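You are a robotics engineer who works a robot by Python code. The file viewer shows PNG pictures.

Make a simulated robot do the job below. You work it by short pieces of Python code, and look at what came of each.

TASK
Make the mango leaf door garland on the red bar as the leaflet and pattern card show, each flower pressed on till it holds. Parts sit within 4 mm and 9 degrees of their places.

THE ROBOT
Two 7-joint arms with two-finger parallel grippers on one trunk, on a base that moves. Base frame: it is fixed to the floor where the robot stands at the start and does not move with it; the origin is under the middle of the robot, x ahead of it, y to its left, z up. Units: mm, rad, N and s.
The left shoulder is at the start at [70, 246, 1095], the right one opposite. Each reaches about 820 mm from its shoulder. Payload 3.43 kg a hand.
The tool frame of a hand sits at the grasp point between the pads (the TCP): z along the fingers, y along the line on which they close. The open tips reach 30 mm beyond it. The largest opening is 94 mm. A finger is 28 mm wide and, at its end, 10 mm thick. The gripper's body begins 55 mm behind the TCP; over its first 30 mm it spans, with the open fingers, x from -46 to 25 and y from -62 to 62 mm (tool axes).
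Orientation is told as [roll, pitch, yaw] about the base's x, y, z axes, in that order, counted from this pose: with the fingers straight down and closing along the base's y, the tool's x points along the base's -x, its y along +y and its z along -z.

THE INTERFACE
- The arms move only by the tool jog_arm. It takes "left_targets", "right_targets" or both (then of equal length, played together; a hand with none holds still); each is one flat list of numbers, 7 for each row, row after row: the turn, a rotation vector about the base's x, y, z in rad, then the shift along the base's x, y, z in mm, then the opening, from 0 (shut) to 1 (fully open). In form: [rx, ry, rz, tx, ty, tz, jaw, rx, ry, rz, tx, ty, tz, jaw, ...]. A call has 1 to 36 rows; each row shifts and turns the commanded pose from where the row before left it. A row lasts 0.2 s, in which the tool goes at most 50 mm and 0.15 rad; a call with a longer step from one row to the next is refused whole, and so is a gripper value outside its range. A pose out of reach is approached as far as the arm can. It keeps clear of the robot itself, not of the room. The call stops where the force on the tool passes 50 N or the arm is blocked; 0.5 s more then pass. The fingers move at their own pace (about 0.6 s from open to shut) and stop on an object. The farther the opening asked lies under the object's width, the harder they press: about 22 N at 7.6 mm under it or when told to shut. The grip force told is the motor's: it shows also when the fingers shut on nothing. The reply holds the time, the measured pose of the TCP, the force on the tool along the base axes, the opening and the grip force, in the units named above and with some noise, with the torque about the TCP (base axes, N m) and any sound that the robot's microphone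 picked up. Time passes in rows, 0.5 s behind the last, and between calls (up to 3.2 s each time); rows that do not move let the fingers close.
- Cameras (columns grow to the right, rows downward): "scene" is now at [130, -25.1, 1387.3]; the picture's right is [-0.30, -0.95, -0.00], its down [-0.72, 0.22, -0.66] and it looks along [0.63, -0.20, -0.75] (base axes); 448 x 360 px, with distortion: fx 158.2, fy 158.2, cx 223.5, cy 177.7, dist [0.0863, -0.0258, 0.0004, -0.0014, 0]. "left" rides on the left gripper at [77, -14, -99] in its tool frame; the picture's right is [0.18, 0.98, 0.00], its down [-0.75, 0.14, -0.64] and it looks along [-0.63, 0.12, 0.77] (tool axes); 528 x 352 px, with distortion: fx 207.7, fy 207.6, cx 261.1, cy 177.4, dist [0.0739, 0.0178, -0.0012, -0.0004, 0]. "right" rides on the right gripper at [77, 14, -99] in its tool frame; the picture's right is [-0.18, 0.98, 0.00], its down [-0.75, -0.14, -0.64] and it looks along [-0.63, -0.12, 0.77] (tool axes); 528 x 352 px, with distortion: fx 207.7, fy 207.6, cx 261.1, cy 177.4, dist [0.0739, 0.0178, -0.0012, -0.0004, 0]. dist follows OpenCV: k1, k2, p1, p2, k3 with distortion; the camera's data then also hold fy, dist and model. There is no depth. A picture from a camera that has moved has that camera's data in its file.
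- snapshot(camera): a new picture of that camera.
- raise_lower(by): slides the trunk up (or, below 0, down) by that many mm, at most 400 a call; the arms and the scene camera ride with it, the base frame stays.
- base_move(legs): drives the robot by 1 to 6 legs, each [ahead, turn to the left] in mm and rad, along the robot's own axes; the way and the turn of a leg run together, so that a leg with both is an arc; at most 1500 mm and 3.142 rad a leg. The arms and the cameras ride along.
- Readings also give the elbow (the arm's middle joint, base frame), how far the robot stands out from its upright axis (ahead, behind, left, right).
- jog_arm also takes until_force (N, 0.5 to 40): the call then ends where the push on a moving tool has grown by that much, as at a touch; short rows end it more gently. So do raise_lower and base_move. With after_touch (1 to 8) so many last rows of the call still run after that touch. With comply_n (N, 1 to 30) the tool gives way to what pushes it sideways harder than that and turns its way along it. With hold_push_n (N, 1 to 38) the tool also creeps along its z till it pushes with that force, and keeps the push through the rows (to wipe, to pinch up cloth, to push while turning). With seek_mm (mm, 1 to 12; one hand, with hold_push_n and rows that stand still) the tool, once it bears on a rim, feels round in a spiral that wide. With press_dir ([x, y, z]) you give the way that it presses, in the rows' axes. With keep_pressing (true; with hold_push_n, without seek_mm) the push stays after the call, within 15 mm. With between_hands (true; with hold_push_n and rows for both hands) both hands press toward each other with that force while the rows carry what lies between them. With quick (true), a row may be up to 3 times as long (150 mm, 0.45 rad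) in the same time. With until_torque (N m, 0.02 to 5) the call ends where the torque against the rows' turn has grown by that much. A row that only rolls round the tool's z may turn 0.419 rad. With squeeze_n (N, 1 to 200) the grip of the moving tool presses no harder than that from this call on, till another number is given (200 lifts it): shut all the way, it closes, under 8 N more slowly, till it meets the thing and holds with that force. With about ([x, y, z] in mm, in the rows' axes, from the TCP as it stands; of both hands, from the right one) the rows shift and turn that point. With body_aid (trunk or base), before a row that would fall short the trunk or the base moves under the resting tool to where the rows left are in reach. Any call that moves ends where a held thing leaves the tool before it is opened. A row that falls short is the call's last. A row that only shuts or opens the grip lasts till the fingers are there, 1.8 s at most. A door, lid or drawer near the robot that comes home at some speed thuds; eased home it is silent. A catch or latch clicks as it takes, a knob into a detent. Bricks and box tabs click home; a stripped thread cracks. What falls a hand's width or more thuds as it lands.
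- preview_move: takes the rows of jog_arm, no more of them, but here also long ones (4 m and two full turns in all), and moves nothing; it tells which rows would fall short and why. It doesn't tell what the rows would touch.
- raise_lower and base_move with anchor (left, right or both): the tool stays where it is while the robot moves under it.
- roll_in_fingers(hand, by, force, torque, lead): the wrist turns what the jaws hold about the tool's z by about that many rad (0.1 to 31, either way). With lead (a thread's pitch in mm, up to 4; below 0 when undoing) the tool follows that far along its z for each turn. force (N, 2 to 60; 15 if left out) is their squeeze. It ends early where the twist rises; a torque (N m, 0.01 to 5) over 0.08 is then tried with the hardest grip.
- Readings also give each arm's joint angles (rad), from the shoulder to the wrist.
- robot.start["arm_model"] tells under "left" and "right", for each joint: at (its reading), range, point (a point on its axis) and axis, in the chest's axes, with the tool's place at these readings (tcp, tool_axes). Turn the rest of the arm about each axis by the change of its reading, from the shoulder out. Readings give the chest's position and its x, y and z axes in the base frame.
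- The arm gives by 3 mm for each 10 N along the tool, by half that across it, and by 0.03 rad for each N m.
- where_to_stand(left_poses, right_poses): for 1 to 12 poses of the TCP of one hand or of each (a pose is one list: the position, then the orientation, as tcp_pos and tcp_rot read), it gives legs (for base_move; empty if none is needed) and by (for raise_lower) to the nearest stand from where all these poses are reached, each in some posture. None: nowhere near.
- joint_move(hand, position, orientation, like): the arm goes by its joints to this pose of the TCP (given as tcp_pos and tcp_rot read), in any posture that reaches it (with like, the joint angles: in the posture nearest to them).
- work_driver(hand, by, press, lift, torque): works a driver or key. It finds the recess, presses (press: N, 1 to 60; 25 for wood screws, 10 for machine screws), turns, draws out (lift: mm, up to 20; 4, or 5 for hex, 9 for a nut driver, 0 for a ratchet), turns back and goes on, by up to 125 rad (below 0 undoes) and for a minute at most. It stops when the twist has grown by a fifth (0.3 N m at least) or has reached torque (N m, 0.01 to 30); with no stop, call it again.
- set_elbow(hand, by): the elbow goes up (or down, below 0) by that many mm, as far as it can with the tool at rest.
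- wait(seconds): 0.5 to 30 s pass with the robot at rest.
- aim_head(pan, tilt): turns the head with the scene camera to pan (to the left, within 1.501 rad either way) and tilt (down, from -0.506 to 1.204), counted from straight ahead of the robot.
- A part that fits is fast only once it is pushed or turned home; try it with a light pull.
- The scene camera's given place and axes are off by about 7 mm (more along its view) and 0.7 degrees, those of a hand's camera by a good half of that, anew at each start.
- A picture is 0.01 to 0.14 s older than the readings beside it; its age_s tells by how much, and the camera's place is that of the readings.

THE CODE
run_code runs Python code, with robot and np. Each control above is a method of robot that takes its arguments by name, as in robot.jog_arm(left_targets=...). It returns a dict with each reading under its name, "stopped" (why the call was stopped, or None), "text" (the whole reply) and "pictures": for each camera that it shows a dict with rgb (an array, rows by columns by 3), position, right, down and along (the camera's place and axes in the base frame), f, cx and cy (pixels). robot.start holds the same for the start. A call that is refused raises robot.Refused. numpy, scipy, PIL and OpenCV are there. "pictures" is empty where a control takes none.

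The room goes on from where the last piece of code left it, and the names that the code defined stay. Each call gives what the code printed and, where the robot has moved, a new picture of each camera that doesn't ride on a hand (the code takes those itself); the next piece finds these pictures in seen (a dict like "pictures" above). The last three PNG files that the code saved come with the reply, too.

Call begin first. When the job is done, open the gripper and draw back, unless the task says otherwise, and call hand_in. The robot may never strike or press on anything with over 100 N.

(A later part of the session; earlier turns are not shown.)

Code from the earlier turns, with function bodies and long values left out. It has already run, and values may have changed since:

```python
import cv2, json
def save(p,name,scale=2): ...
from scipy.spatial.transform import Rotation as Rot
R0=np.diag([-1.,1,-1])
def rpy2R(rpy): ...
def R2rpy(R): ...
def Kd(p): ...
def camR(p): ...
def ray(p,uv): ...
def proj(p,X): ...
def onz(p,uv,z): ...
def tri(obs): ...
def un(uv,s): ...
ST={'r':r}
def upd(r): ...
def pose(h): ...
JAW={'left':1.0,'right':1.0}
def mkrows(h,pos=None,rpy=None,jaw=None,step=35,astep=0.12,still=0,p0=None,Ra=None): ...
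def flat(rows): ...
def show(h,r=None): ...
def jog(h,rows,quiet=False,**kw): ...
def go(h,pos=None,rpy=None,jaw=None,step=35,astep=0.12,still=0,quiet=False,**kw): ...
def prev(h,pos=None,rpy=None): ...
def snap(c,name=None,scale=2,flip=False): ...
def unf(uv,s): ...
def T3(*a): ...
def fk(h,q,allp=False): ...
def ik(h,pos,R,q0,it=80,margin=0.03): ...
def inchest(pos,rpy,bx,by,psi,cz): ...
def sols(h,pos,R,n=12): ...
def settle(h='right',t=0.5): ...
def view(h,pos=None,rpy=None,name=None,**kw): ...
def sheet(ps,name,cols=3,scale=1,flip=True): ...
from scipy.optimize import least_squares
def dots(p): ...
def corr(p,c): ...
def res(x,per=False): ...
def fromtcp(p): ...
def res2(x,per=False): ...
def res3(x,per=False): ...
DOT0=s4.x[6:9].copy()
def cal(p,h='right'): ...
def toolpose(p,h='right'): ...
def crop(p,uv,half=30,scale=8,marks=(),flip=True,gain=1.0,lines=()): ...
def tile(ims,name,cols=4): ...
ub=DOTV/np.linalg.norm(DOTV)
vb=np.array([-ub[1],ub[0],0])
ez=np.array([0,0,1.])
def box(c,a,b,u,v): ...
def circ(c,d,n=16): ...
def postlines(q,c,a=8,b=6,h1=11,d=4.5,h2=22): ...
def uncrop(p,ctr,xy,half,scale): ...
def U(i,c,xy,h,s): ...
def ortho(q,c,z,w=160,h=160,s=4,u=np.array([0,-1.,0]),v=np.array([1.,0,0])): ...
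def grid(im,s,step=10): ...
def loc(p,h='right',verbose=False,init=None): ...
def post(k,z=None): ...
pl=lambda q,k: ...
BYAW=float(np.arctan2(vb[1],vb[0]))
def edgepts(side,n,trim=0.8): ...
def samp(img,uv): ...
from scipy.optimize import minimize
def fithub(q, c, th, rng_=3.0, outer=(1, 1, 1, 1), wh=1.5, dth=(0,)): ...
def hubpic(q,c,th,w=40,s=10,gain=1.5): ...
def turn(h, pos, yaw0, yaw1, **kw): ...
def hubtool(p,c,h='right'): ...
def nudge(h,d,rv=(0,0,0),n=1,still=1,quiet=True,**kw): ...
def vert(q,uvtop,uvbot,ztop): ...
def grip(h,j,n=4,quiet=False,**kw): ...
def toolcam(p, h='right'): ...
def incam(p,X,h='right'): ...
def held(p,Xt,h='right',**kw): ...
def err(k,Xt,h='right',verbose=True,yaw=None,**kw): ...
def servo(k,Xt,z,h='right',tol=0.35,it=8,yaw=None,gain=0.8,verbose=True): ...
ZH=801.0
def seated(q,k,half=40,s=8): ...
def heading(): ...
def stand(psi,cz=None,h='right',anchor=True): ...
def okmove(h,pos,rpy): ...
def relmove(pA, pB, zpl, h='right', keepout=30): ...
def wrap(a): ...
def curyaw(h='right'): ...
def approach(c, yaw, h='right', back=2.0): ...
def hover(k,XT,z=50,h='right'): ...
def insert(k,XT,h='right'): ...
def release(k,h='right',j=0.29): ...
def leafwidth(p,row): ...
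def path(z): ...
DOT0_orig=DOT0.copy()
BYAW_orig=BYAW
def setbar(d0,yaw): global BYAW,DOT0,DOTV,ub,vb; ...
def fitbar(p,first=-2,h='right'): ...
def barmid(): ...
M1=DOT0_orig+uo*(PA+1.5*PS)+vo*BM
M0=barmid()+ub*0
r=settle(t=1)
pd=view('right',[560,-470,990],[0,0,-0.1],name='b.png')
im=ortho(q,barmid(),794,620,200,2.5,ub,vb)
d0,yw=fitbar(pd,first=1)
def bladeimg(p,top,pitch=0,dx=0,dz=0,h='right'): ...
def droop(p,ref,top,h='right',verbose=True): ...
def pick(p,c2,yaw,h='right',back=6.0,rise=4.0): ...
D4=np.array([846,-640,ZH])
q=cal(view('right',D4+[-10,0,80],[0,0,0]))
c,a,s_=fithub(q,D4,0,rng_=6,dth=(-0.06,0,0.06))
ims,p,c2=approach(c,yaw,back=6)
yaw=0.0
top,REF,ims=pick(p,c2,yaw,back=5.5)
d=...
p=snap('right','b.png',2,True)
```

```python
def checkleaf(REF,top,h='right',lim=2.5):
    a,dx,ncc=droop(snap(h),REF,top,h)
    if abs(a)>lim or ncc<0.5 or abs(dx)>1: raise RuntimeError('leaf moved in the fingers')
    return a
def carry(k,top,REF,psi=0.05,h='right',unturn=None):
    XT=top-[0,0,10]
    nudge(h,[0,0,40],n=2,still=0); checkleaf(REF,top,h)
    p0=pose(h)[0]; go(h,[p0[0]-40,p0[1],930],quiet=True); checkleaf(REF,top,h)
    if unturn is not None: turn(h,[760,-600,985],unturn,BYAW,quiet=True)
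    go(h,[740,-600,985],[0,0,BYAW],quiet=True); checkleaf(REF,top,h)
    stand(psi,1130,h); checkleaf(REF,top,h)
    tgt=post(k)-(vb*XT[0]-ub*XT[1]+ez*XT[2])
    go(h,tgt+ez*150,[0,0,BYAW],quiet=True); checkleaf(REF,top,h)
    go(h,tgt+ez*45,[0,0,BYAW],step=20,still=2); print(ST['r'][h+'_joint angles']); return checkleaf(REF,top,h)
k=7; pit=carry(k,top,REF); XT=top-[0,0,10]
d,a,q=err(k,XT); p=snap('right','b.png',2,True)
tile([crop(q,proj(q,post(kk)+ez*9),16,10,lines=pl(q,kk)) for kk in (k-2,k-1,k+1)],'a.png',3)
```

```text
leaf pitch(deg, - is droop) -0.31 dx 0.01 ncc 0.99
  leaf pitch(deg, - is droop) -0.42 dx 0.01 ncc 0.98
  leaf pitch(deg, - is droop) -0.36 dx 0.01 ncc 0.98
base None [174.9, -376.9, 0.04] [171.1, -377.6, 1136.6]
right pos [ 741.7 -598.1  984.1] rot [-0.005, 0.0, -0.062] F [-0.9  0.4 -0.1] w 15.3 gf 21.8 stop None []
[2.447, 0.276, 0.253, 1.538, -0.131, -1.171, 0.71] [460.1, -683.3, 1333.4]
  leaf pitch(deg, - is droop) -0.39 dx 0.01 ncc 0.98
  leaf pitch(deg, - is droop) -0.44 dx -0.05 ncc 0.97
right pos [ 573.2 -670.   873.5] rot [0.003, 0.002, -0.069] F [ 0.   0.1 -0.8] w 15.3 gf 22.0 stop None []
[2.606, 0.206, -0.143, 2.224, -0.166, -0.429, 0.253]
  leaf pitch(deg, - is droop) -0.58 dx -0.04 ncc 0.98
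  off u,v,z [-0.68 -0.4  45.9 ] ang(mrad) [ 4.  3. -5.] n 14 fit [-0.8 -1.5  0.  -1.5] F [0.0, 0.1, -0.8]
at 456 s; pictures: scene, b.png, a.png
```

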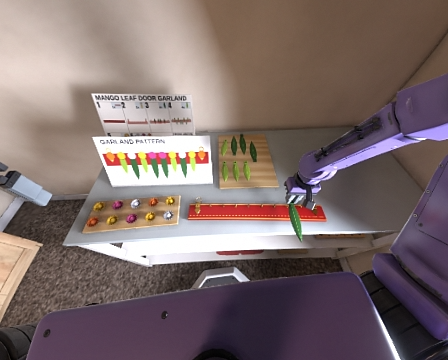

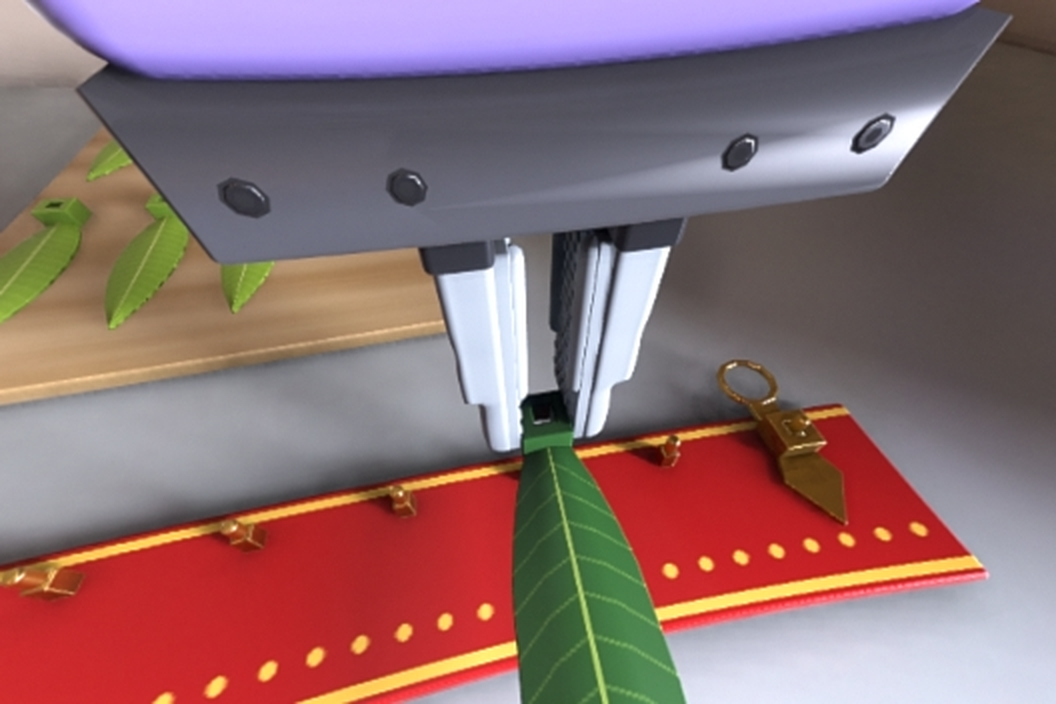

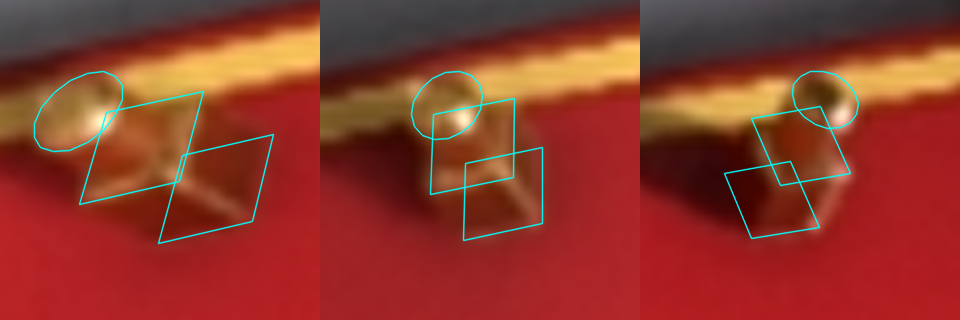

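```python
ok=insert(k,XT); print(ok); droop(snap('right'),REF,top)
p=snap('right'); q=loc(p); ims=[hubpic(toolcam(p),XT+[0,0,10],0,s=15,gain=2)]
if ok:
    q=release(k); ims.append(seated(q,k,30,10))
tile(ims,'a.png',2)
```

```text
off u,v,z [-0.68 -0.4  45.9 ] ang(mrad) [ 4.  3. -5.] n 14 fit [-0.8 -1.5  0.  -1.5] F [0.0, 0.1, -0.8]
  off u,v,z [ 0.75  0.94 25.7 ] ang(mrad) [ 4.  2. -4.] n 14 fit [-0.8 -1.6  0.2 -0.9] F [0.2, -0.5, -0.6]
  off u,v,z [ 0.92  0.85 24.69] ang(mrad) [ 4.  3. -5.] n 14 fit [ 0.5 -0.8  0.  -2.2] F [-0.1, 0.2, -0.4]
  off u,v,z [-0.06  0.15 24.46] ang(mrad) [ 4.  2. -5.] n 14 fit [-0.7 -1.1 -0.4 -0.7] F [-0.2, -0.7, -1.2]
  off u,v,z [ 0.21 -0.6  13.02] ang(mrad) [-1. -2. -6.] n 15 fit [-0.5 -2.1  0.5 -0.9] F [1.6, 2.5, 1.4]
  off u,v,z [ 0.17 -0.57 12.96] ang(mrad) [-2.  1. -6.] n 15 fit [-0.7 -1.5  0.7  0.7] F [1.4, 1.2, 1.3]
  off u,v,z [ 0.17 -0.54 11.79] ang(mrad) [-3.  2. -6.] n 15 fit [-0.3 -2.2  0.1  0.3] F [-0.5, 0.2, 0.3]
  off u,v,z [ 0.04 -0.53 11.77] ang(mrad) [-3.  2. -5.] n 15 fit [-0.3 -2.1  0.1  0.3] F [0.0, -0.4, -0.1]
  off u,v,z [-0.08 -0.25 12.64] ang(mrad) [-3. -0. -5.] n 15 fit [-0.3 -2.4  0.2  0.5] F [0.2, 1.0, -0.2]
right pos [ 573.2 -669.8  833.1] rot [-0.003, -0.002, -0.07] F [-0.2  2.3 -1.8] w 15.3 gf 22.0 stop stopped in row 11 (right hand): the force on the tool changed by as much as was asked; the commanded pose now lies on the row's line, as far along as the tool got []
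  off u,v,z [-0.37  0.61  7.07] ang(mrad) [-1.  1. -6.] n 15 fit [-0.2 -2.2  0.2 -0.7] F [0.1, 2.7, -2.0]
right pos [ 572.6 -670.3  827.1] rot [-0.005, 0.002, -0.07] F [-0.6  0.8  0.5] w 15.3 gf 22.0 stop stopped in row 9 (right hand): the force on the tool changed by as much as was asked; the commanded pose now lies on the row's line, as far along as the tool got []
  off u,v,z [-0.42  0.57  0.79] ang(mrad) [-2.  2. -6.] n 14 fit [-1.2 -1.8  0.4 -1.7] F [0.9, 0.4, 0.9]
  off u,v,z [-0.38  0.61  0.68] ang(mrad) [-0.  3. -5.] n 14 fit [-1.3 -1.8  0.4 -1.6] F [-1.8, 2.0, 2.5]
True
  leaf pitch(deg, - is droop) -0.75 dx -0.03 ncc 0.98
loc [-0.12 -1.08  0.03  1.52 -0.09 -0.18] 15 15 0.11
at 474 s; pictures: scene, b.png, a.png
```

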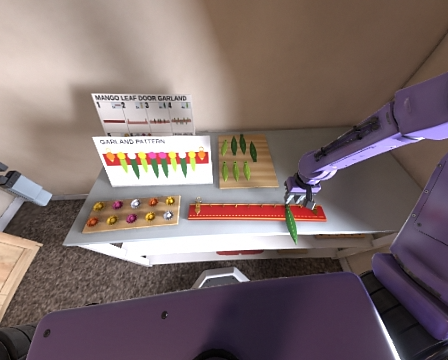

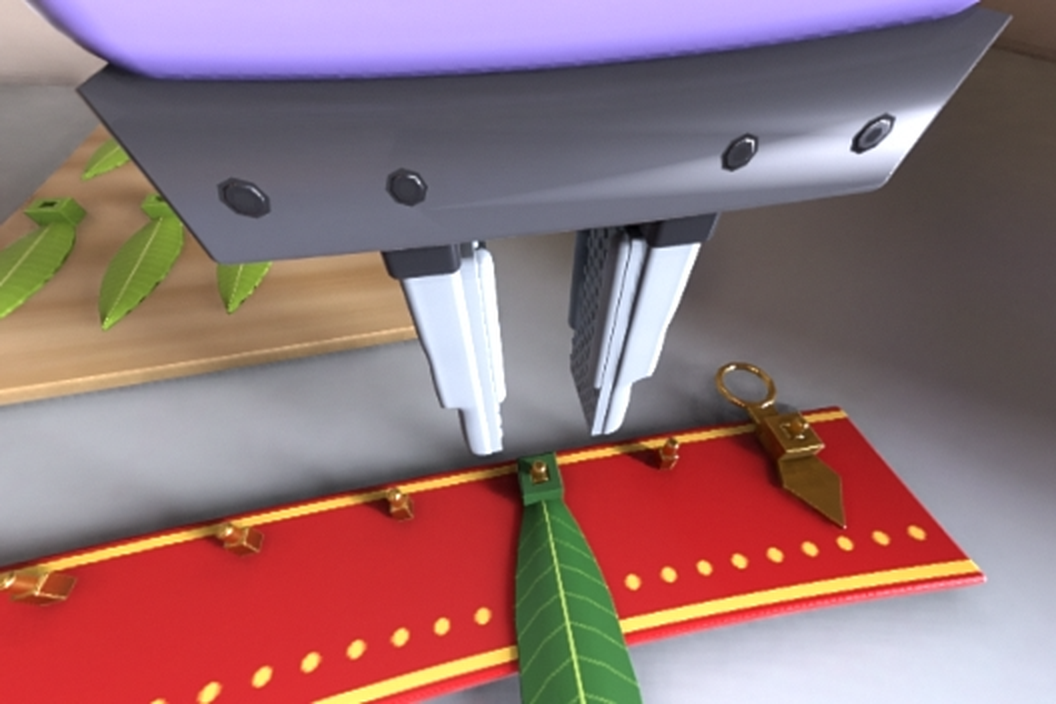

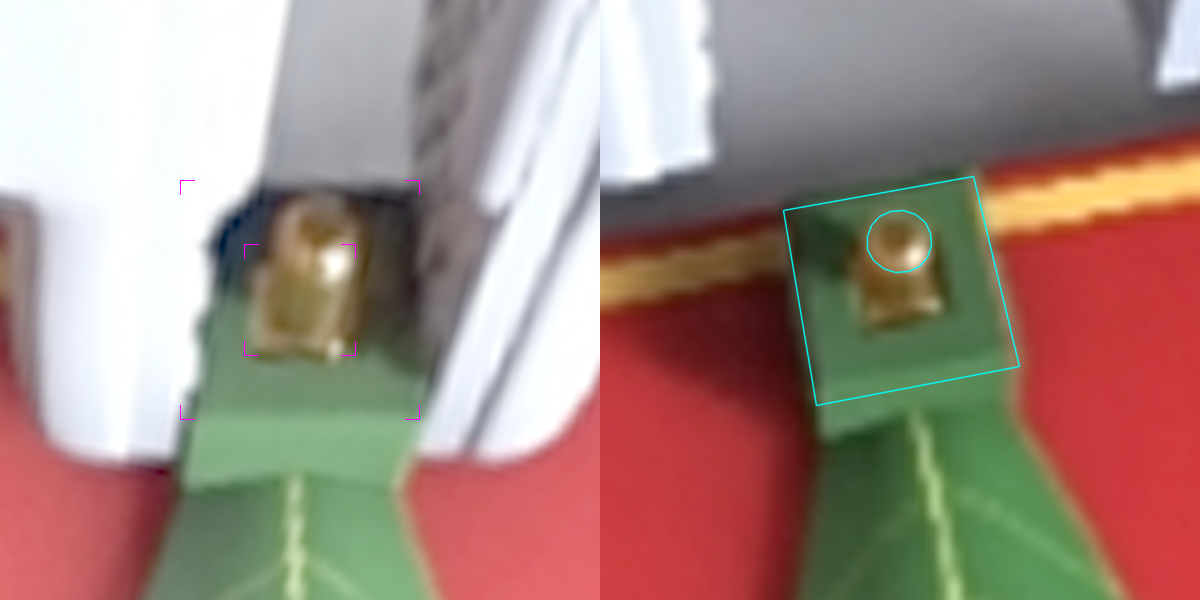

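```python
def relmove(pA,pB,zpl,h='right',skipleaf=False):
    A=toolcam(pA,h); gA=cv2.cvtColor(pA['rgb'],cv2.COLOR_RGB2GRAY); gB=cv2.cvtColor(pB['rgb'],cv2.COLOR_RGB2GRAY)
    hp=lambda g:np.clip(128+150*(np.log(g+10.)-cv2.GaussianBlur(np.log(g+10.),(0,0),6)),0,255).astype(np.uint8)
    gA=hp(gA);gB=hp(gB)
    m=np.zeros(gA.shape,np.uint8); m[8:208,8:-8]=255; m[108:,150:352]=0
    if skipleaf: m[:,170:290]=0
    pts=cv2.goodFeaturesToTrack(cv2.GaussianBlur(gA,(0,0),0.8),120,0.04,6,mask=m).reshape(-1,2)
    X=onz(A,pts,zpl); ok=(X[:,0]<110)&(np.abs(X[:,1])<200)
    pts=pts[ok];X=X[ok]
    nx,st,er=cv2.calcOpticalFlowPyrLK(gA,gB,pts.astype(np.float32),None,winSize=(13,13),maxLevel=1); ok=st.ravel()==1
    dR=toolpose(pA,h)[1].T@toolpose(pB,h)[1]; rv0=R0@Rot.from_matrix(dR).as_rotvec()*1000
    def f(x,sg):
        Rm=Rot.from_rotvec(x[3:]/1000).as_matrix()
        return np.r_[((proj(A,(X[ok]-x[:3])@Rm)-nx[ok])/sg).ravel(),(x[3:]-rv0)/0.7]
    x=np.r_[0,0,0,rv0]
    for sg in (2,0.7,0.3): x=least_squares(f,x,loss='cauchy',args=(sg,)).x
    return x,int((np.abs(f(x,0.3)[:-3]).reshape(-1,2).max(1)<2).sum()),int(ok.sum())
def findleaf(c,yaw,h='right',rng_=5):
    ax=np.array([np.cos(yaw),np.sin(yaw),0])
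    q=cal(view(h,np.array(c)+ax*3+[0,0,75],[0,0,yaw]),h)
    c,a,s_=fithub(q,np.array(c),yaw,rng_=rng_,dth=(-0.1,0,0.1))
    # heading from the midrib
    best=[]
    for da in np.arange(-0.12,0.121,0.004):
        v=np.array([np.cos(a+da),np.sin(a+da),0]); u=np.array([-v[1],v[0],0]); S_=np.arange(18,66,1.0)[:,None]
        g=lambda o:samp(q['rgb'].astype(np.float32),proj(q,c-ez*6.5-v*S_+u*o))[:,:2].sum(1).mean()
        best.append((g(0)-(g(1.6)+g(-1.6))/2,a+da))
    a2=max(best)[1]; print('hub',c,'yaw hub %.3f rib %.3f'%(a,a2),'score',round(s_,1),round(max(best)[0],1))
    return c,a2,hubpic(q,c,a2,80,5)
go('right',[760,-590,930],[0,0,0],jaw=0.34,quiet=True)
stand(0.2)
yaw=np.pi-0.04
print(robot.preview_move(right_targets=flat([[0,0,yaw/24,3,0,0,0.34]]*24))['text'])
turn('right',[830,-580,900],curyaw(),yaw); print(ST['r']['right_joint angles'])
c,yaw,im0=findleaf([833,-580,ZH],yaw)
ims,p,c2=approach(c,yaw,back=5.5); tile([im0]+ims,'a.png',3); snap('right','b.png',2,True)
```

```text
base None [173.6, -380.7, 0.2] [170.9, -376.7, 1136.5]
right pos [ 757.8 -588.2  930. ] rot [0.002, -0.003, 0.0] F [ 1.   0.2 -1. ] w 32.4 gf 0.0 stop None []
[2.442, 0.211, -0.047, 1.642, 0.065, -0.92, 0.394] [502.1, -621.8, 1331.6]
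every row is in reach
right pos [ 829.5 -580.3  900.1] rot [0.007, -0.009, 3.105] F [-0.1 -1.2  0. ] w 32.4 gf 0.1 stop None []
[1.997, 0.616, 0.654, 1.227, -0.593, -1.342, -2.22]
hub [ 833.87 -579.23  801.  ] yaw hub 3.099 rib 3.103 score 9.6 106.4
hub [ 834.59 -579.37  801.  ] dyaw -0.0 score 9.7
hub [ 835.37 -579.87  801.  ] dyaw 0.02 in tool [ 6.76  0.41 33.65] score 9.9
at 487 s; pictures: scene, a.png, b.png
```

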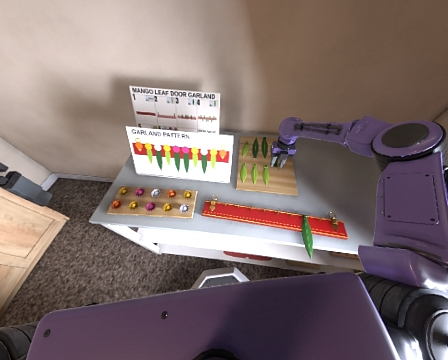

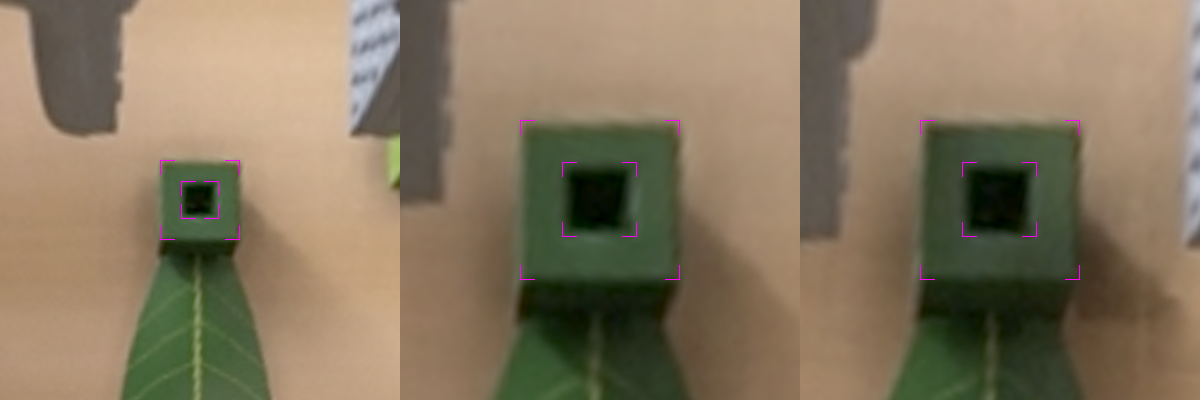

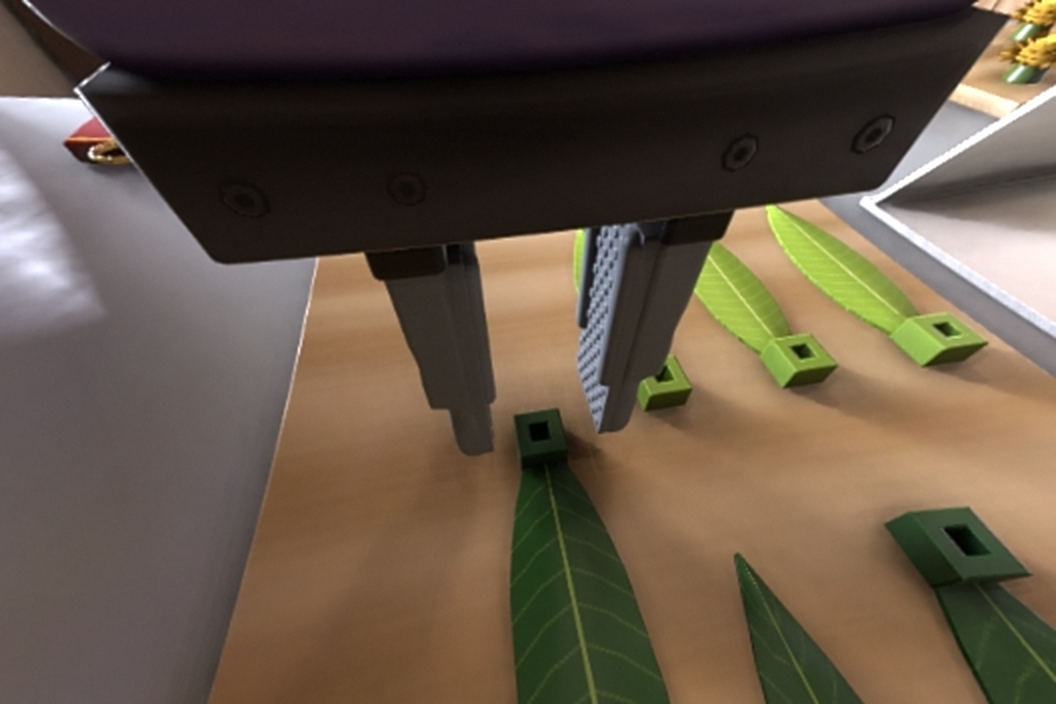

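```python
top,REF,ims=pick(p,c2,yaw,back=5.5)
upd(robot.wait(seconds=2)); checkleaf(REF,top)
k=5; pit=carry(k,top,REF,unturn=yaw); XT=top-[0,0,10]
d,a,q=err(k,XT); p=snap('right','b.png',2,True); ims.append(hubpic(toolcam(p),top,0,gain=2)); tile(ims,'a.png',4)
```

```text
right pos [ 826.1 -580.2  819.6] rot [0.001, 0.0, 3.105] F [ 0.4 -0.5  0.5] w 32.4 gf 0.5 stop stopped in row 13 (right hand): the force on the tool changed by as much as was asked; the commanded pose now lies on the row's line, as far along as the tool got []
touch [ 826.3 -579.5  819.5] [ 827.55 -579.2   820.61] [-0.74, 0.42, 2.33]
at touch [ -6.52   0.33 -20.3 ] 0.015
rel [-1.16  1.79  2.66 -0.64  0.75  7.71] 24 25
rel [-0.28  1.75  3.83  0.79 -0.25  8.74] 25 25
before closing [ -6.09  -1.32 -24.13] -0.003
right pos [ 827.6 -580.6  824.6] rot [0.0, 0.0, 3.112] F [ 0.  -0.1  1. ] w 15.2 gf 21.8 stop None []
rel2 [-0.29 -0.29  0.29  0.18 -0.39 -0.06] 22 24
top [ -5.8   -0.1  -24.42]
  leaf pitch(deg, - is droop) 0.09 dx 0.00 ncc 0.98
  leaf pitch(deg, - is droop) 0.15 dx -0.01 ncc 0.98
  leaf pitch(deg, - is droop) 0.18 dx 0.00 ncc 0.97
  leaf pitch(deg, - is droop) 0.42 dx -0.01 ncc 0.95
  leaf pitch(deg, - is droop) 0.70 dx -0.04 ncc 0.92
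base None [170.4, -375.9, 0.053] [170.1, -377.3, 1137.8]
right pos [ 739.4 -599.5  985.4] rot [0.003, 0.001, -0.067] F [ 0.7 -0.3 -0.7] w 15.2 gf 21.8 stop None []
[2.489, 0.091, 0.065, 1.553, 0.166, -1.105, 0.492] [456.0, -632.9, 1349.1]
  leaf pitch(deg, - is droop) 0.79 dx -0.03 ncc 0.92
  leaf pitch(deg, - is droop) 0.80 dx -0.05 ncc 0.91
right pos [ 579.9 -565.8  874.5] rot [-0.007, 0.002, -0.065] F [ 0.2  0.  -0.3] w 15.2 gf 22.0 stop None []
[2.574, -0.037, 0.105, 2.199, 0.028, -0.44, 0.414]
  leaf pitch(deg, - is droop) 0.84 dx -0.04 ncc 0.92
  off u,v,z [ 2.53  0.31 46.98] ang(mrad) [-3.  3. -1.] n 14 fit [ 0.2 -2.1  0.1 -0.5] F [0.2, 0.0, -0.3]
at 513 s; pictures: scene, b.png, a.png
```

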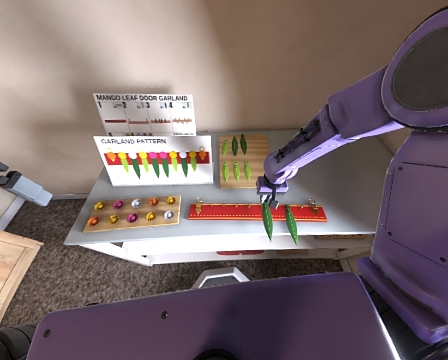

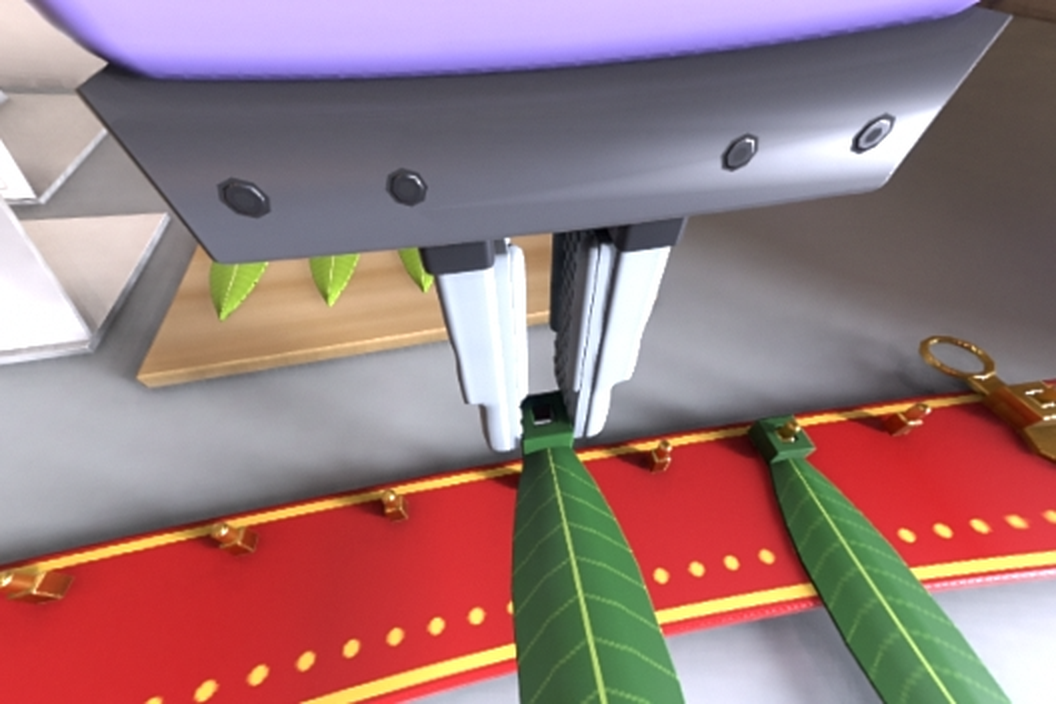

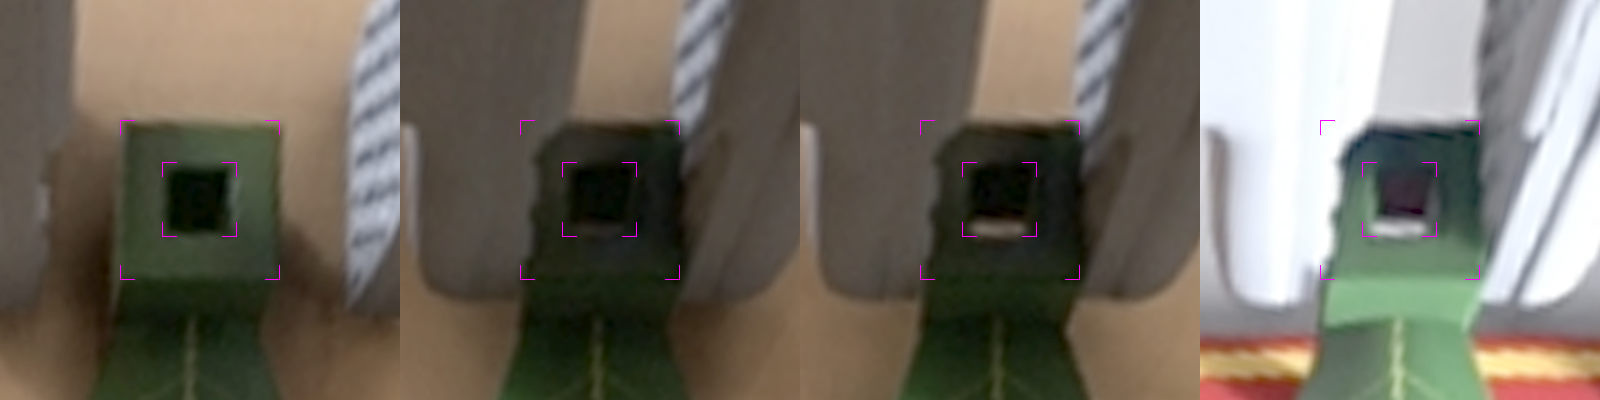

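```python
setbar(DOT0+[0.3,1.3,0],BYAW)
def finish(k,top,REF):
    XT=top-[0,0,10]; ok=insert(k,XT); print('inserted',ok); droop(snap('right'),REF,top)
    p=snap('right'); ims=[hubpic(toolcam(p),XT+[0,0,10],0,gain=2)]
    if not ok: tile(ims,'a.png',1); raise RuntimeError('not inserted')
    q=release(k); ims.append(seated(q,k,25,8)); return ims
imsf=finish(k,top,REF)
go('right',[760,-560,930],[0,0,0],jaw=0.34,quiet=True)
stand(0.45)
yaw=np.pi-0.0
print(robot.preview_move(right_targets=flat([[0,0,yaw/24,120/24,80/24,-1,0.34]]*24))['text'])
turn('right',[880,-480,900],curyaw(),yaw); print(ST['r']['right_joint angles'],ST['r']['right_elbow'])
c,yaw,im0=findleaf([886,-479,ZH],yaw)
ims,p,c2=approach(c,yaw,back=5.5); tile(imsf+[im0]+ims,'a.png',3); snap('right','c.png',2,True)
```

```text
off u,v,z [ 2.52  0.31 46.97] ang(mrad) [-3.  3. -1.] n 14 fit [ 0.5 -0.8  0.  -0.5] F [0.2, 0.0, -0.3]
  off u,v,z [-0.23  0.51 22.81] ang(mrad) [-4.  4. -1.] n 12 fit [ 0.4 -0.1  0.2 -0.7] F [-0.5, -0.4, -0.1]
  off u,v,z [-0.32 -0.35 23.53] ang(mrad) [-4.  3. -1.] n 13 fit [ 0.6 -1.8 -0.1 -0.9] F [1.1, -0.9, 0.0]
  off u,v,z [-0.84  0.12 14.58] ang(mrad) [-4.  3. -1.] n 14 fit [ 0.5 -0.3  1.1  0.1] F [0.4, -0.4, 0.5]
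  off u,v,z [-0.24  0.36 13.56] ang(mrad) [-4.  4. -1.] n 12 fit [-0.   0.7  0.4 -0.5] F [-0.2, 0.2, -0.3]
right pos [ 579.9 -562.9  836.3] rot [-0.005, 0.0, -0.063] F [ 1.2 -0.8  1. ] w 15.2 gf 21.6 stop stopped in row 9 (right hand): the force on the tool changed by as much as was asked; the commanded pose now lies on the row's line, as far along as the tool got []
  off u,v,z [-0.91  0.54  8.85] ang(mrad) [-3. -2. -1.] n 12 fit [ 0.2 -0.4 -0.  -2.2] F [1.7, -0.1, 0.5]
on the shoulder
  off u,v,z [ 0.24  0.09 10.27] ang(mrad) [-3. -1. -1.] n 12 fit [ 1.3 -1.1  0.6 -0.1] F [0.3, 0.6, -0.8]
right pos [ 578.4 -563.9  837.5] rot [-0.003, 0.0, -0.065] F [ 0.4  3.  -0.1] w 15.2 gf 22.2 stop stopped in row 4 (right hand): the force on the tool changed by as much as was asked; the commanded pose now lies on the row's line, as far along as the tool got []
  off u,v,z [0.3  0.1  9.35] ang(mrad) [-0.  1. -2.] n 12 fit [-0.2  0.4  0.3  0.6] F [0.5, 2.2, 0.7]
on the shoulder
  off u,v,z [0.3  0.13 9.76] ang(mrad) [-1.  1. -2.] n 11 fit [-0.2  0.4  0.2  0.6] F [1.0, 2.5, -1.0]
right pos [ 578.5 -563.7  837.4] rot [-0.005, 0.0, -0.063] F [-0.1 -0.3 -1.1] w 15.2 gf 22.1 stop stopped in row 5 (right hand): the force on the tool changed by as much as was asked; the commanded pose now lies on the row's line, as far along as the tool got []
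  off u,v,z [0.06 0.19 9.23] ang(mrad) [-3.  0. -1.] n 12 fit [-0.2  0.4  0.2  0.6] F [0.9, 0.4, 0.4]
on the shoulder
  off u,v,z [-0.12  0.11 10.57] ang(mrad) [-3. -0. -2.] n 12 fit [-1.2 -2.1  0.1 -1.1] F [0.6, -0.8, -0.5]
right pos [ 578.7 -563.5  837.6] rot [-0.005, -0.002, -0.063] F [ 3.3 -0.1  0.4] w 15.2 gf 21.6 stop stopped in row 5 (right hand): the force on the tool changed by as much as was asked; the commanded pose now lies on the row's line, as far along as the tool got []
  off u,v,z [-0.31  0.09  9.33] ang(mrad) [-2. -2. -1.] n 12 fit [ 0.  -0.1  0.6 -1.4] F [3.6, 0.7, -1.1]
on the shoulder
  off u,v,z [-0.07  0.09 11.64] ang(mrad) [-3. -1. -1.] n 12 fit [ 0.2  1.  -0.9  0.8] F [0.5, 0.4, 0.0]
inserted False
  leaf pitch(deg, - is droop) 1.20 dx -0.09 ncc 0.92
Traceback (most recent call last):
  File "code68", line 8, in <module>
    imsf=finish(k,top,REF)
  File "code68", line 6, in finish
    if not ok: tile(ims,'a.png',1); raise RuntimeError('not inserted')
                                    ^^^^^^^^^^^^^^^^^^^^^^^^^^^^^^^^^^
RuntimeError: not inserted
at 530 s; pictures: scene, a.png
```

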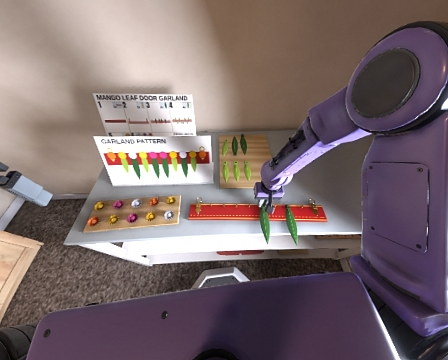

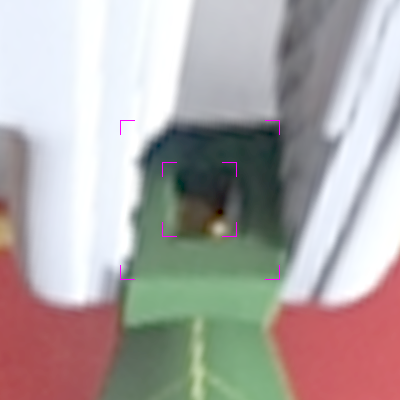

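```python
def seat(k,XT,h='right',biases=((-0.1,0.6),(-0.1,1.0),(-0.6,0.6),(0.4,0.6),(0,0.2),(-0.1,0.8))):
    d,a,q=err(k,XT,h)
    for bu,bv in biases:
        b=ub*bu+vb*bv
        for i in range(5):
            e=d-b
            if np.hypot(e[0],e[1])<0.35 and d[2]>10.3: break
            nudge(h,[-0.7*e[0],-0.7*e[1],0.7*(11.8-d[2])]); d,a,q=err(k,XT,h)
        e=d-b
        r=nudge(h,[-0.4*e[0],-0.4*e[1],0.3-d[2]],n=max(3,int(d[2]*1.3)),still=0,until_force=5); settle(); d,a,q=err(k,XT,h)
        if d[2]<8: break
        print('on the shoulder')
    else: return False
    for i in range(4):
        if d[2]<2.0: break
        F=np.array(ST['r'][h+'_mean force'])
        r=nudge(h,[0.1*F[0],0.1*F[1],0.3-d[2]],n=max(3,int(d[2]*1.3)),still=0,until_force=6); settle(); d,a,q=err(k,XT,h)
    if d[2]>2.5: return False
    for i in range(4):
        F=np.array(ST['r'][h+'_mean force'])
        if F[2]>1.8 : break
        nudge(h,[0.08*F[0],0.08*F[1],-0.9],n=2,still=4); d,a,q=err(k,XT,h)
    return True
def insert(k,XT,h='right'):
    X2=XT+[-0.6,0,0]
    d,a,q=servo(k,X2,24,h,tol=0.55,gain=0.6)
    r=nudge(h,[-0.5*d[0],-0.5*d[1],12.5-d[2]],n=14,still=0,until_force=5); settle(); d,a,q=err(k,X2,h)
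    if d[2]>15.5: print('STUCK at stud'); return False
    return seat(k,XT,h)
ok=seat(k,XT); print(ok); droop(snap('right'),REF,top)
p=snap('right'); ims=[hubpic(toolcam(p),XT+[0,0,10],0,gain=2)]
if ok: q=release(k); ims.append(seated(q,k,25,8))
tile(ims,'a.png',2)
```

```text
off u,v,z [-0.07  0.09 11.63] ang(mrad) [-3. -1. -1.] n 12 fit [ 0.2  1.  -0.9  0.8] F [0.5, 0.4, 0.0]
  off u,v,z [ 0.11  0.09 11.76] ang(mrad) [-3. -1. -1.] n 12 fit [ 0.3  1.1 -0.8  0.7] F [1.0, 0.5, 1.2]
  off u,v,z [ 0.06  0.14 11.77] ang(mrad) [-3. -1. -1.] n 12 fit [ 0.3  1.  -0.8  0.8] F [0.7, -0.5, -0.9]
  off u,v,z [-0.08  0.99 11.72] ang(mrad) [-3. -1. -1.] n 12 fit [-0.4  0.1 -0.6 -0.4] F [0.0, -0.9, 0.7]
  off u,v,z [-0.19  0.09 11.55] ang(mrad) [-3. -1. -1.] n 12 fit [ 0.  -0.7  0.3  0.8] F [0.3, -0.3, 0.1]
  off u,v,z [-0.29  0.11 12.19] ang(mrad) [-3.  1. -1.] n 12 fit [ 0.4 -0.7  0.8  0.3] F [0.2, -0.5, -1.0]
right pos [ 579.4 -563.7  837.5] rot [-0.005, 0.0, -0.063] F [ 0.7 -0.4 -0.8] w 15.2 gf 22.0 stop stopped in row 7 (right hand): the force on the tool changed by as much as was asked; the commanded pose now lies on the row's line, as far along as the tool got []
  off u,v,z [-0.15  0.4   9.02] ang(mrad) [-3. -0. -1.] n 11 fit [ 1.7  0.3  0.1 -1.2] F [0.0, -1.0, -0.3]
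on the shoulder
  off u,v,z [-0.25  1.25 10.72] ang(mrad) [-3.  1. -1.] n 12 fit [-0.6  0.  -1.2  1.3] F [-0.1, 0.2, -0.2]
right pos [ 581.  -563.2  835.3] rot [-0.003, 0.0, -0.065] F [-0.6  3.4  1. ] w 15.2 gf 21.5 stop stopped in row 8 (right hand): the force on the tool changed by as much as was asked; the commanded pose now lies on the row's line, as far along as the tool got []
  off u,v,z [0.13 1.28 9.23] ang(mrad) [-1. -1. -1.] n 12 fit [ 0.4 -0.8 -0.2 -0.1] F [-0.6, 2.4, 0.3]
on the shoulder
  off u,v,z [ 0.23  0.62 11.13] ang(mrad) [-3. -1. -1.] n 12 fit [-1.4 -1.1 -0.1 -1.5] F [1.0, 0.3, 0.1]
  off u,v,z [ 0.13  0.41 11.16] ang(mrad) [-3. -1. -1.] n 12 fit [-1.6 -1.  -0.  -1.6] F [-0.3, 0.3, -0.3]
  off u,v,z [-0.91  0.42 12.03] ang(mrad) [-3. -1. -1.] n 12 fit [-0.4 -0.7 -0.2  0.4] F [0.2, -0.4, -0.1]
  off u,v,z [-0.42  0.38 11.18] ang(mrad) [-3. -1. -1.] n 12 fit [-0.6  0.6  0.9 -0.1] F [-0.4, -0.8, -0.1]
  off u,v,z [-0.9   0.68 -0.15] ang(mrad) [-2. -1. -1.] n 11 fit [ 0.7 -0.5 -0.2 -0.3] F [2.6, -0.3, 1.6]
  off u,v,z [-0.93  0.66 -0.42] ang(mrad) [-2.  1. -1.] n 11 fit [ 0.7 -0.9  0.2 -0.7] F [2.3, -0.4, 3.2]
True
  leaf pitch(deg, - is droop) 1.53 dx -0.12 ncc 0.91
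loc [-0.87  0.07  1.24  1.98 -0.08  0.56] 16 16 0.11
at 550 s; pictures: scene, b.png, a.png
```

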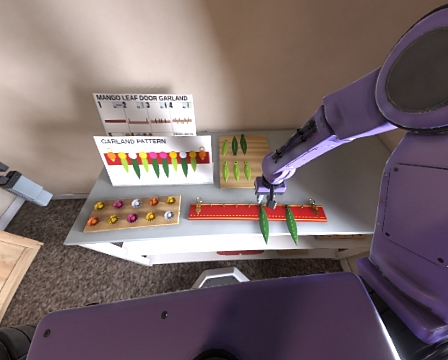

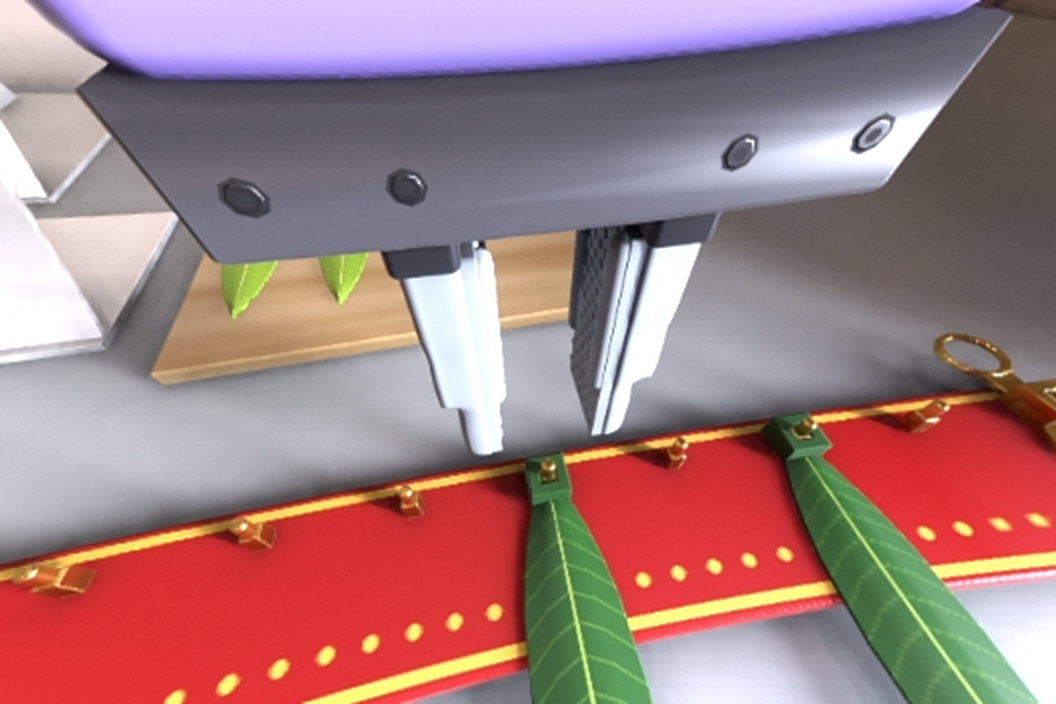

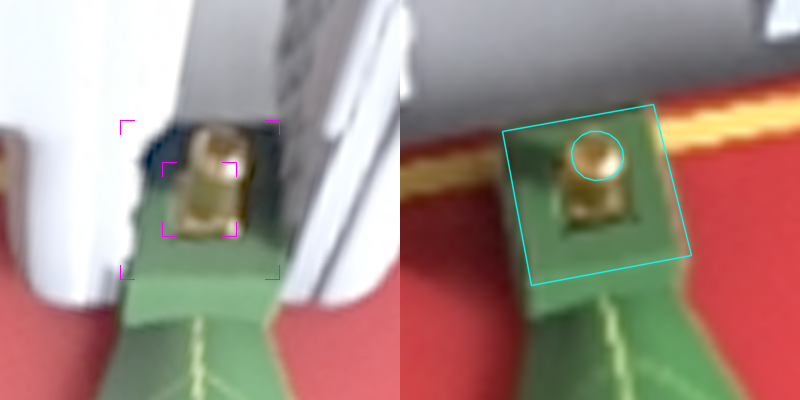

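```python
seat.__defaults__=('right',((-0.55,0.6),(-0.9,0.7),(-0.55,1.0),(-0.55,0.15),(-0.1,0.6),(-0.9,0.2),(-1.0,1.1),(-0.1,0.1)))
def insert(k,XT,h='right'):
    X2=XT+[-0.6,-0.5,0]
    d,a,q=servo(k,X2,24,h,tol=0.55,gain=0.6)
    r=nudge(h,[-0.5*d[0],-0.5*d[1],12.5-d[2]],n=14,still=0,until_force=5); settle(); d,a,q=err(k,X2,h)
    if d[2]>15.5: print('STUCK at stud'); return False
    return seat(k,XT,h)
go('right',[760,-560,930],[0,0,0],jaw=0.34,quiet=True)
stand(0.45)
yaw=np.pi-0.0
print(robot.preview_move(right_targets=flat([[0,0,yaw/24,120/24,60/24,-1,0.34]]*24))['text'])
turn('right',[880,-500,900],curyaw(),yaw); print(ST['r']['right_joint angles'],ST['r']['right_elbow'])
c,yaw,im0=findleaf([886,-479,ZH],yaw)
ims,p,c2=approach(c,yaw,back=5.5); tile([im0]+ims,'a.png',3); snap('right','c.png',2,True)
```

```text
base None [167.0, -378.3, 0.452] [171.9, -377.4, 1137.1]
right pos [ 764.5 -560.1  930.3] rot [-0.001, -0.002, 0.004] F [-0.1  0.9  0.1] w 32.4 gf 0.1 stop None []
[2.623, 0.311, -0.332, 1.866, 0.065, -0.799, 0.328] [531.6, -586.5, 1359.3]
every row is in reach
right pos [ 877.8 -501.5  901.2] rot [-0.001, -0.004, -3.137] F [ 0.5 -0.8  0.6] w 32.4 gf 0.0 stop None []
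[2.091, 0.766, 0.508, 1.244, -0.569, -1.311, -2.203] [614.0, -648.5, 1221.6]
hub [ 887.56 -476.9   801.  ] yaw hub 3.080 rib 3.072 score 9.6 99.7
hub [ 886.48 -477.26  801.  ] dyaw 0.004 score 9.7
hub [ 887.32 -478.3   801.  ] dyaw 0.008 in tool [ 5.85 -0.67 31.34] score 9.8
at 564 s; pictures: scene, a.png, c.png
```

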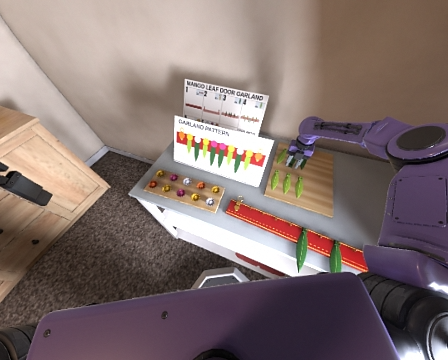

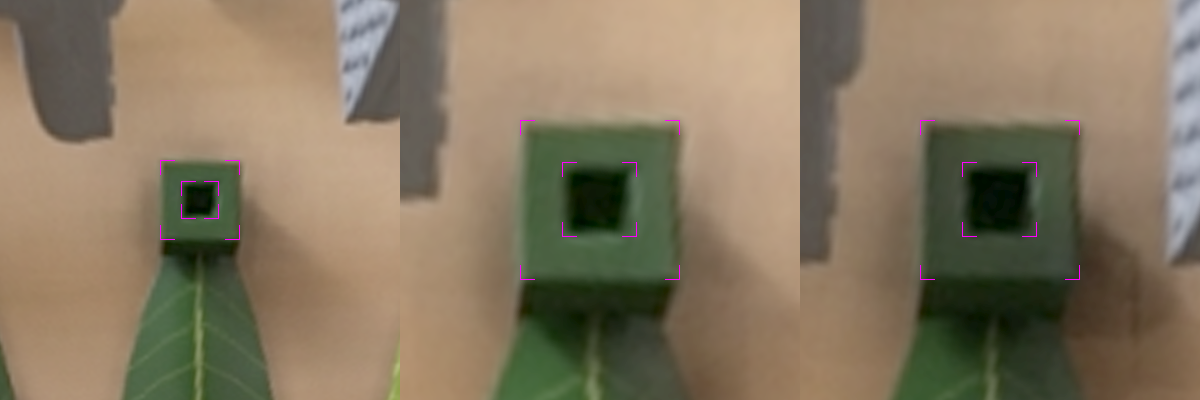

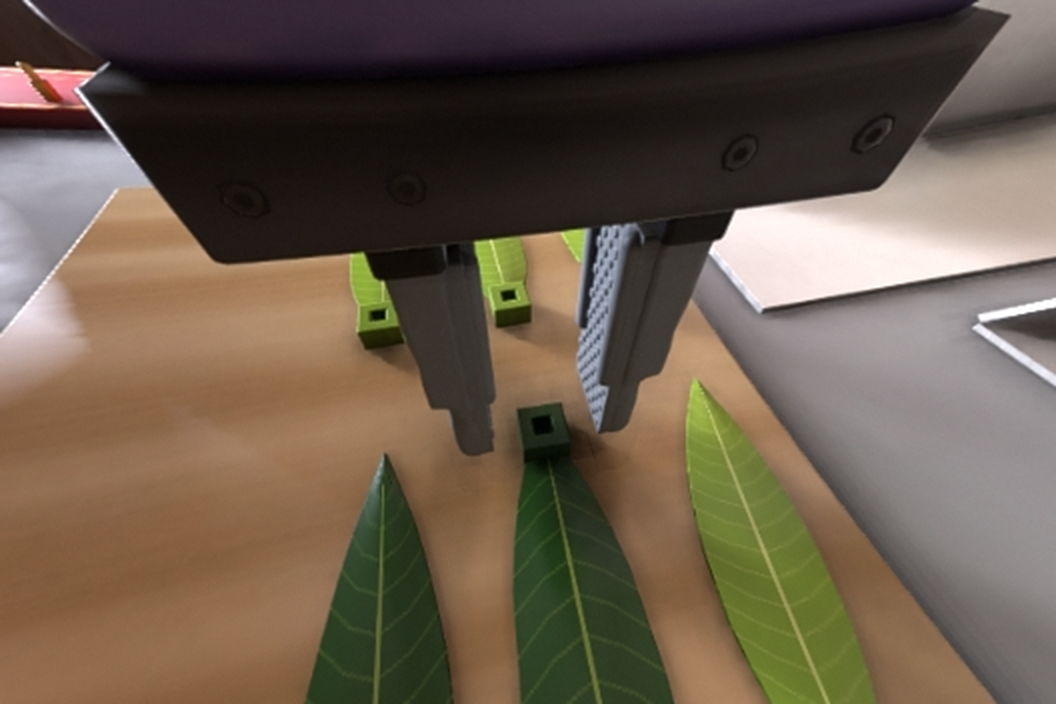

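```python
top,REF,ims=pick(p,c2,yaw,back=5.5)
upd(robot.wait(seconds=2)); checkleaf(REF,top)
k=4; pit=carry(k,top,REF,unturn=yaw); XT=top-[0,0,10]
p=snap('right'); ims.append(hubpic(toolcam(p),top,0,gain=2))
imsf=finish(k,top,REF); tile(ims+imsf,'a.png',3)
```

```text
right pos [ 881.1 -477.7  820. ] rot [-0.001, -0.001, 3.074] F [ 0.7 -0.2  0.4] w 32.4 gf 0.0 stop stopped in row 16 (right hand): the force on the tool changed by as much as was asked; the commanded pose now lies on the row's line, as far along as the tool got []
touch [ 881.1 -477.6  819.9] [ 881.39 -477.22  819.57] [-0.21, -0.19, 2.28]
at touch [ -4.6   -0.27 -20.3 ] 0.018
rel [ 1.06 -0.59  3.08  1.73 -0.41 16.22] 33 36
rel [ 1.04 -0.57  4.02  1.97 -2.07 16.01] 32 35
before closing [ -5.81   0.36 -24.32] -0.018
right pos [ 880.4 -476.5  824.8] rot [-0.001, -0.002, 3.09] F [ 0.1  1.1 -0.2] w 15.3 gf 22.1 stop None []
rel2 [-0.22 -0.18 -0.04 -0.13 -0.76 -0.3 ] 16 27
top [ -5.59  -0.1  -24.28]
  leaf pitch(deg, - is droop) 0.08 dx -0.01 ncc 0.99
  leaf pitch(deg, - is droop) 0.26 dx -0.02 ncc 0.99
  leaf pitch(deg, - is droop) 0.46 dx -0.05 ncc 0.98
  leaf pitch(deg, - is droop) 0.50 dx -0.05 ncc 0.97
  leaf pitch(deg, - is droop) 1.42 dx -0.07 ncc 0.93
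base None [168.5, -375.2, 0.043] [171.8, -376.7, 1135.1]
right pos [ 739.8 -604.2  986. ] rot [0.0, 0.0, -0.072] F [-0.9  0.   0.4] w 15.3 gf 21.9 stop None []
[2.485, 0.058, 0.037, 1.543, 0.216, -1.107, 0.459] [449.8, -626.3, 1346.9]
  leaf pitch(deg, - is droop) 1.88 dx -0.14 ncc 0.93
  leaf pitch(deg, - is droop) 2.10 dx -0.17 ncc 0.92
right pos [ 583.3 -507.4  874.7] rot [-0.002, -0.002, -0.065] F [ 0.  -0.1 -0.7] w 15.3 gf 22.2 stop None []
[2.567, -0.18, 0.229, 2.131, 0.175, -0.476, 0.471]
  leaf pitch(deg, - is droop) 2.13 dx -0.17 ncc 0.92
  off u,v,z [-1.   -0.54 46.72] ang(mrad) [ 1. -1. -3.] n 12 fit [-0.  -0.2  0.2 -0.7] F [0.0, -0.1, -0.7]
  off u,v,z [-0.51  0.95 23.71] ang(mrad) [ 0. -1. -3.] n 11 fit [ 0.5 -0.4 -0.2 -0.1] F [0.4, -0.2, -0.9]
  off u,v,z [-0.84  0.33 23.39] ang(mrad) [ 0. -1. -3.] n 12 fit [ 0.4 -0.6 -0.3 -0. ] F [0.1, 0.3, -0.2]
  off u,v,z [-0.33  0.24 23.47] ang(mrad) [ 0. -2. -3.] n 11 fit [-0.  -0.5  0.  -0.3] F [-0.4, 0.3, 0.5]
  off u,v,z [-0.19 -0.76 13.06] ang(mrad) [ 2. -2. -3.] n 13 fit [ 0.  -0.5  0.2 -0. ] F [-0.4, -0.7, -0.5]
  off u,v,z [-0.69 -0.16 13.06] ang(mrad) [ 2. -2. -3.] n 13 fit [ 0.  -0.5  0.2 -0. ] F [-0.4, -0.7, -0.5]
  off u,v,z [-0.05  1.61 12.86] ang(mrad) [ 1. -1. -3.] n 12 fit [-0.3 -0.7 -0.5  0.9] F [0.0, -0.9, 0.4]
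  off u,v,z [-0.28  0.02 11.7 ] ang(mrad) [ 2. -2. -3.] n 13 fit [ 1.8 -0.   0.4  0.9] F [0.1, -0.4, -0.5]
  off u,v,z [-0.45  0.04 12.49] ang(mrad) [ 2. -2. -3.] n 13 fit [ 0.   0.6  1.4 -0. ] F [0.6, 0.7, -0.4]
  off u,v,z [ 0.2   0.07 11.28] ang(mrad) [ 1. -0. -3.] n 12 fit [ 0.4 -0.9  0.4 -1.6] F [-0.8, 0.2, 0.0]
  off u,v,z [-0.91  0.15 11.27] ang(mrad) [ 2. -2. -3.] n 12 fit [-0.1 -1.2 -0.1 -0.2] F [-0.1, 0.3, -1.2]
  off u,v,z [-0.95  0.91  0.51] ang(mrad) [ 0. -0. -3.] n 11 fit [ 0.5 -0.4  0.2  0. ] F [0.2, -0.2, -0.6]
  off u,v,z [-1.    0.91  0.45] ang(mrad) [-1.  0. -3.] n 11 fit [ 0.5 -0.4  0.2  0. ] F [-0.3, -2.9, 3.2]
inserted True
  leaf pitch(deg, - is droop) 3.17 dx -0.28 ncc 0.91
loc [ 0.16 -0.37  0.82  1.12 -0.08  0.03] 12 12 0.11
at 612 s; pictures: scene, b.png, a.png
```

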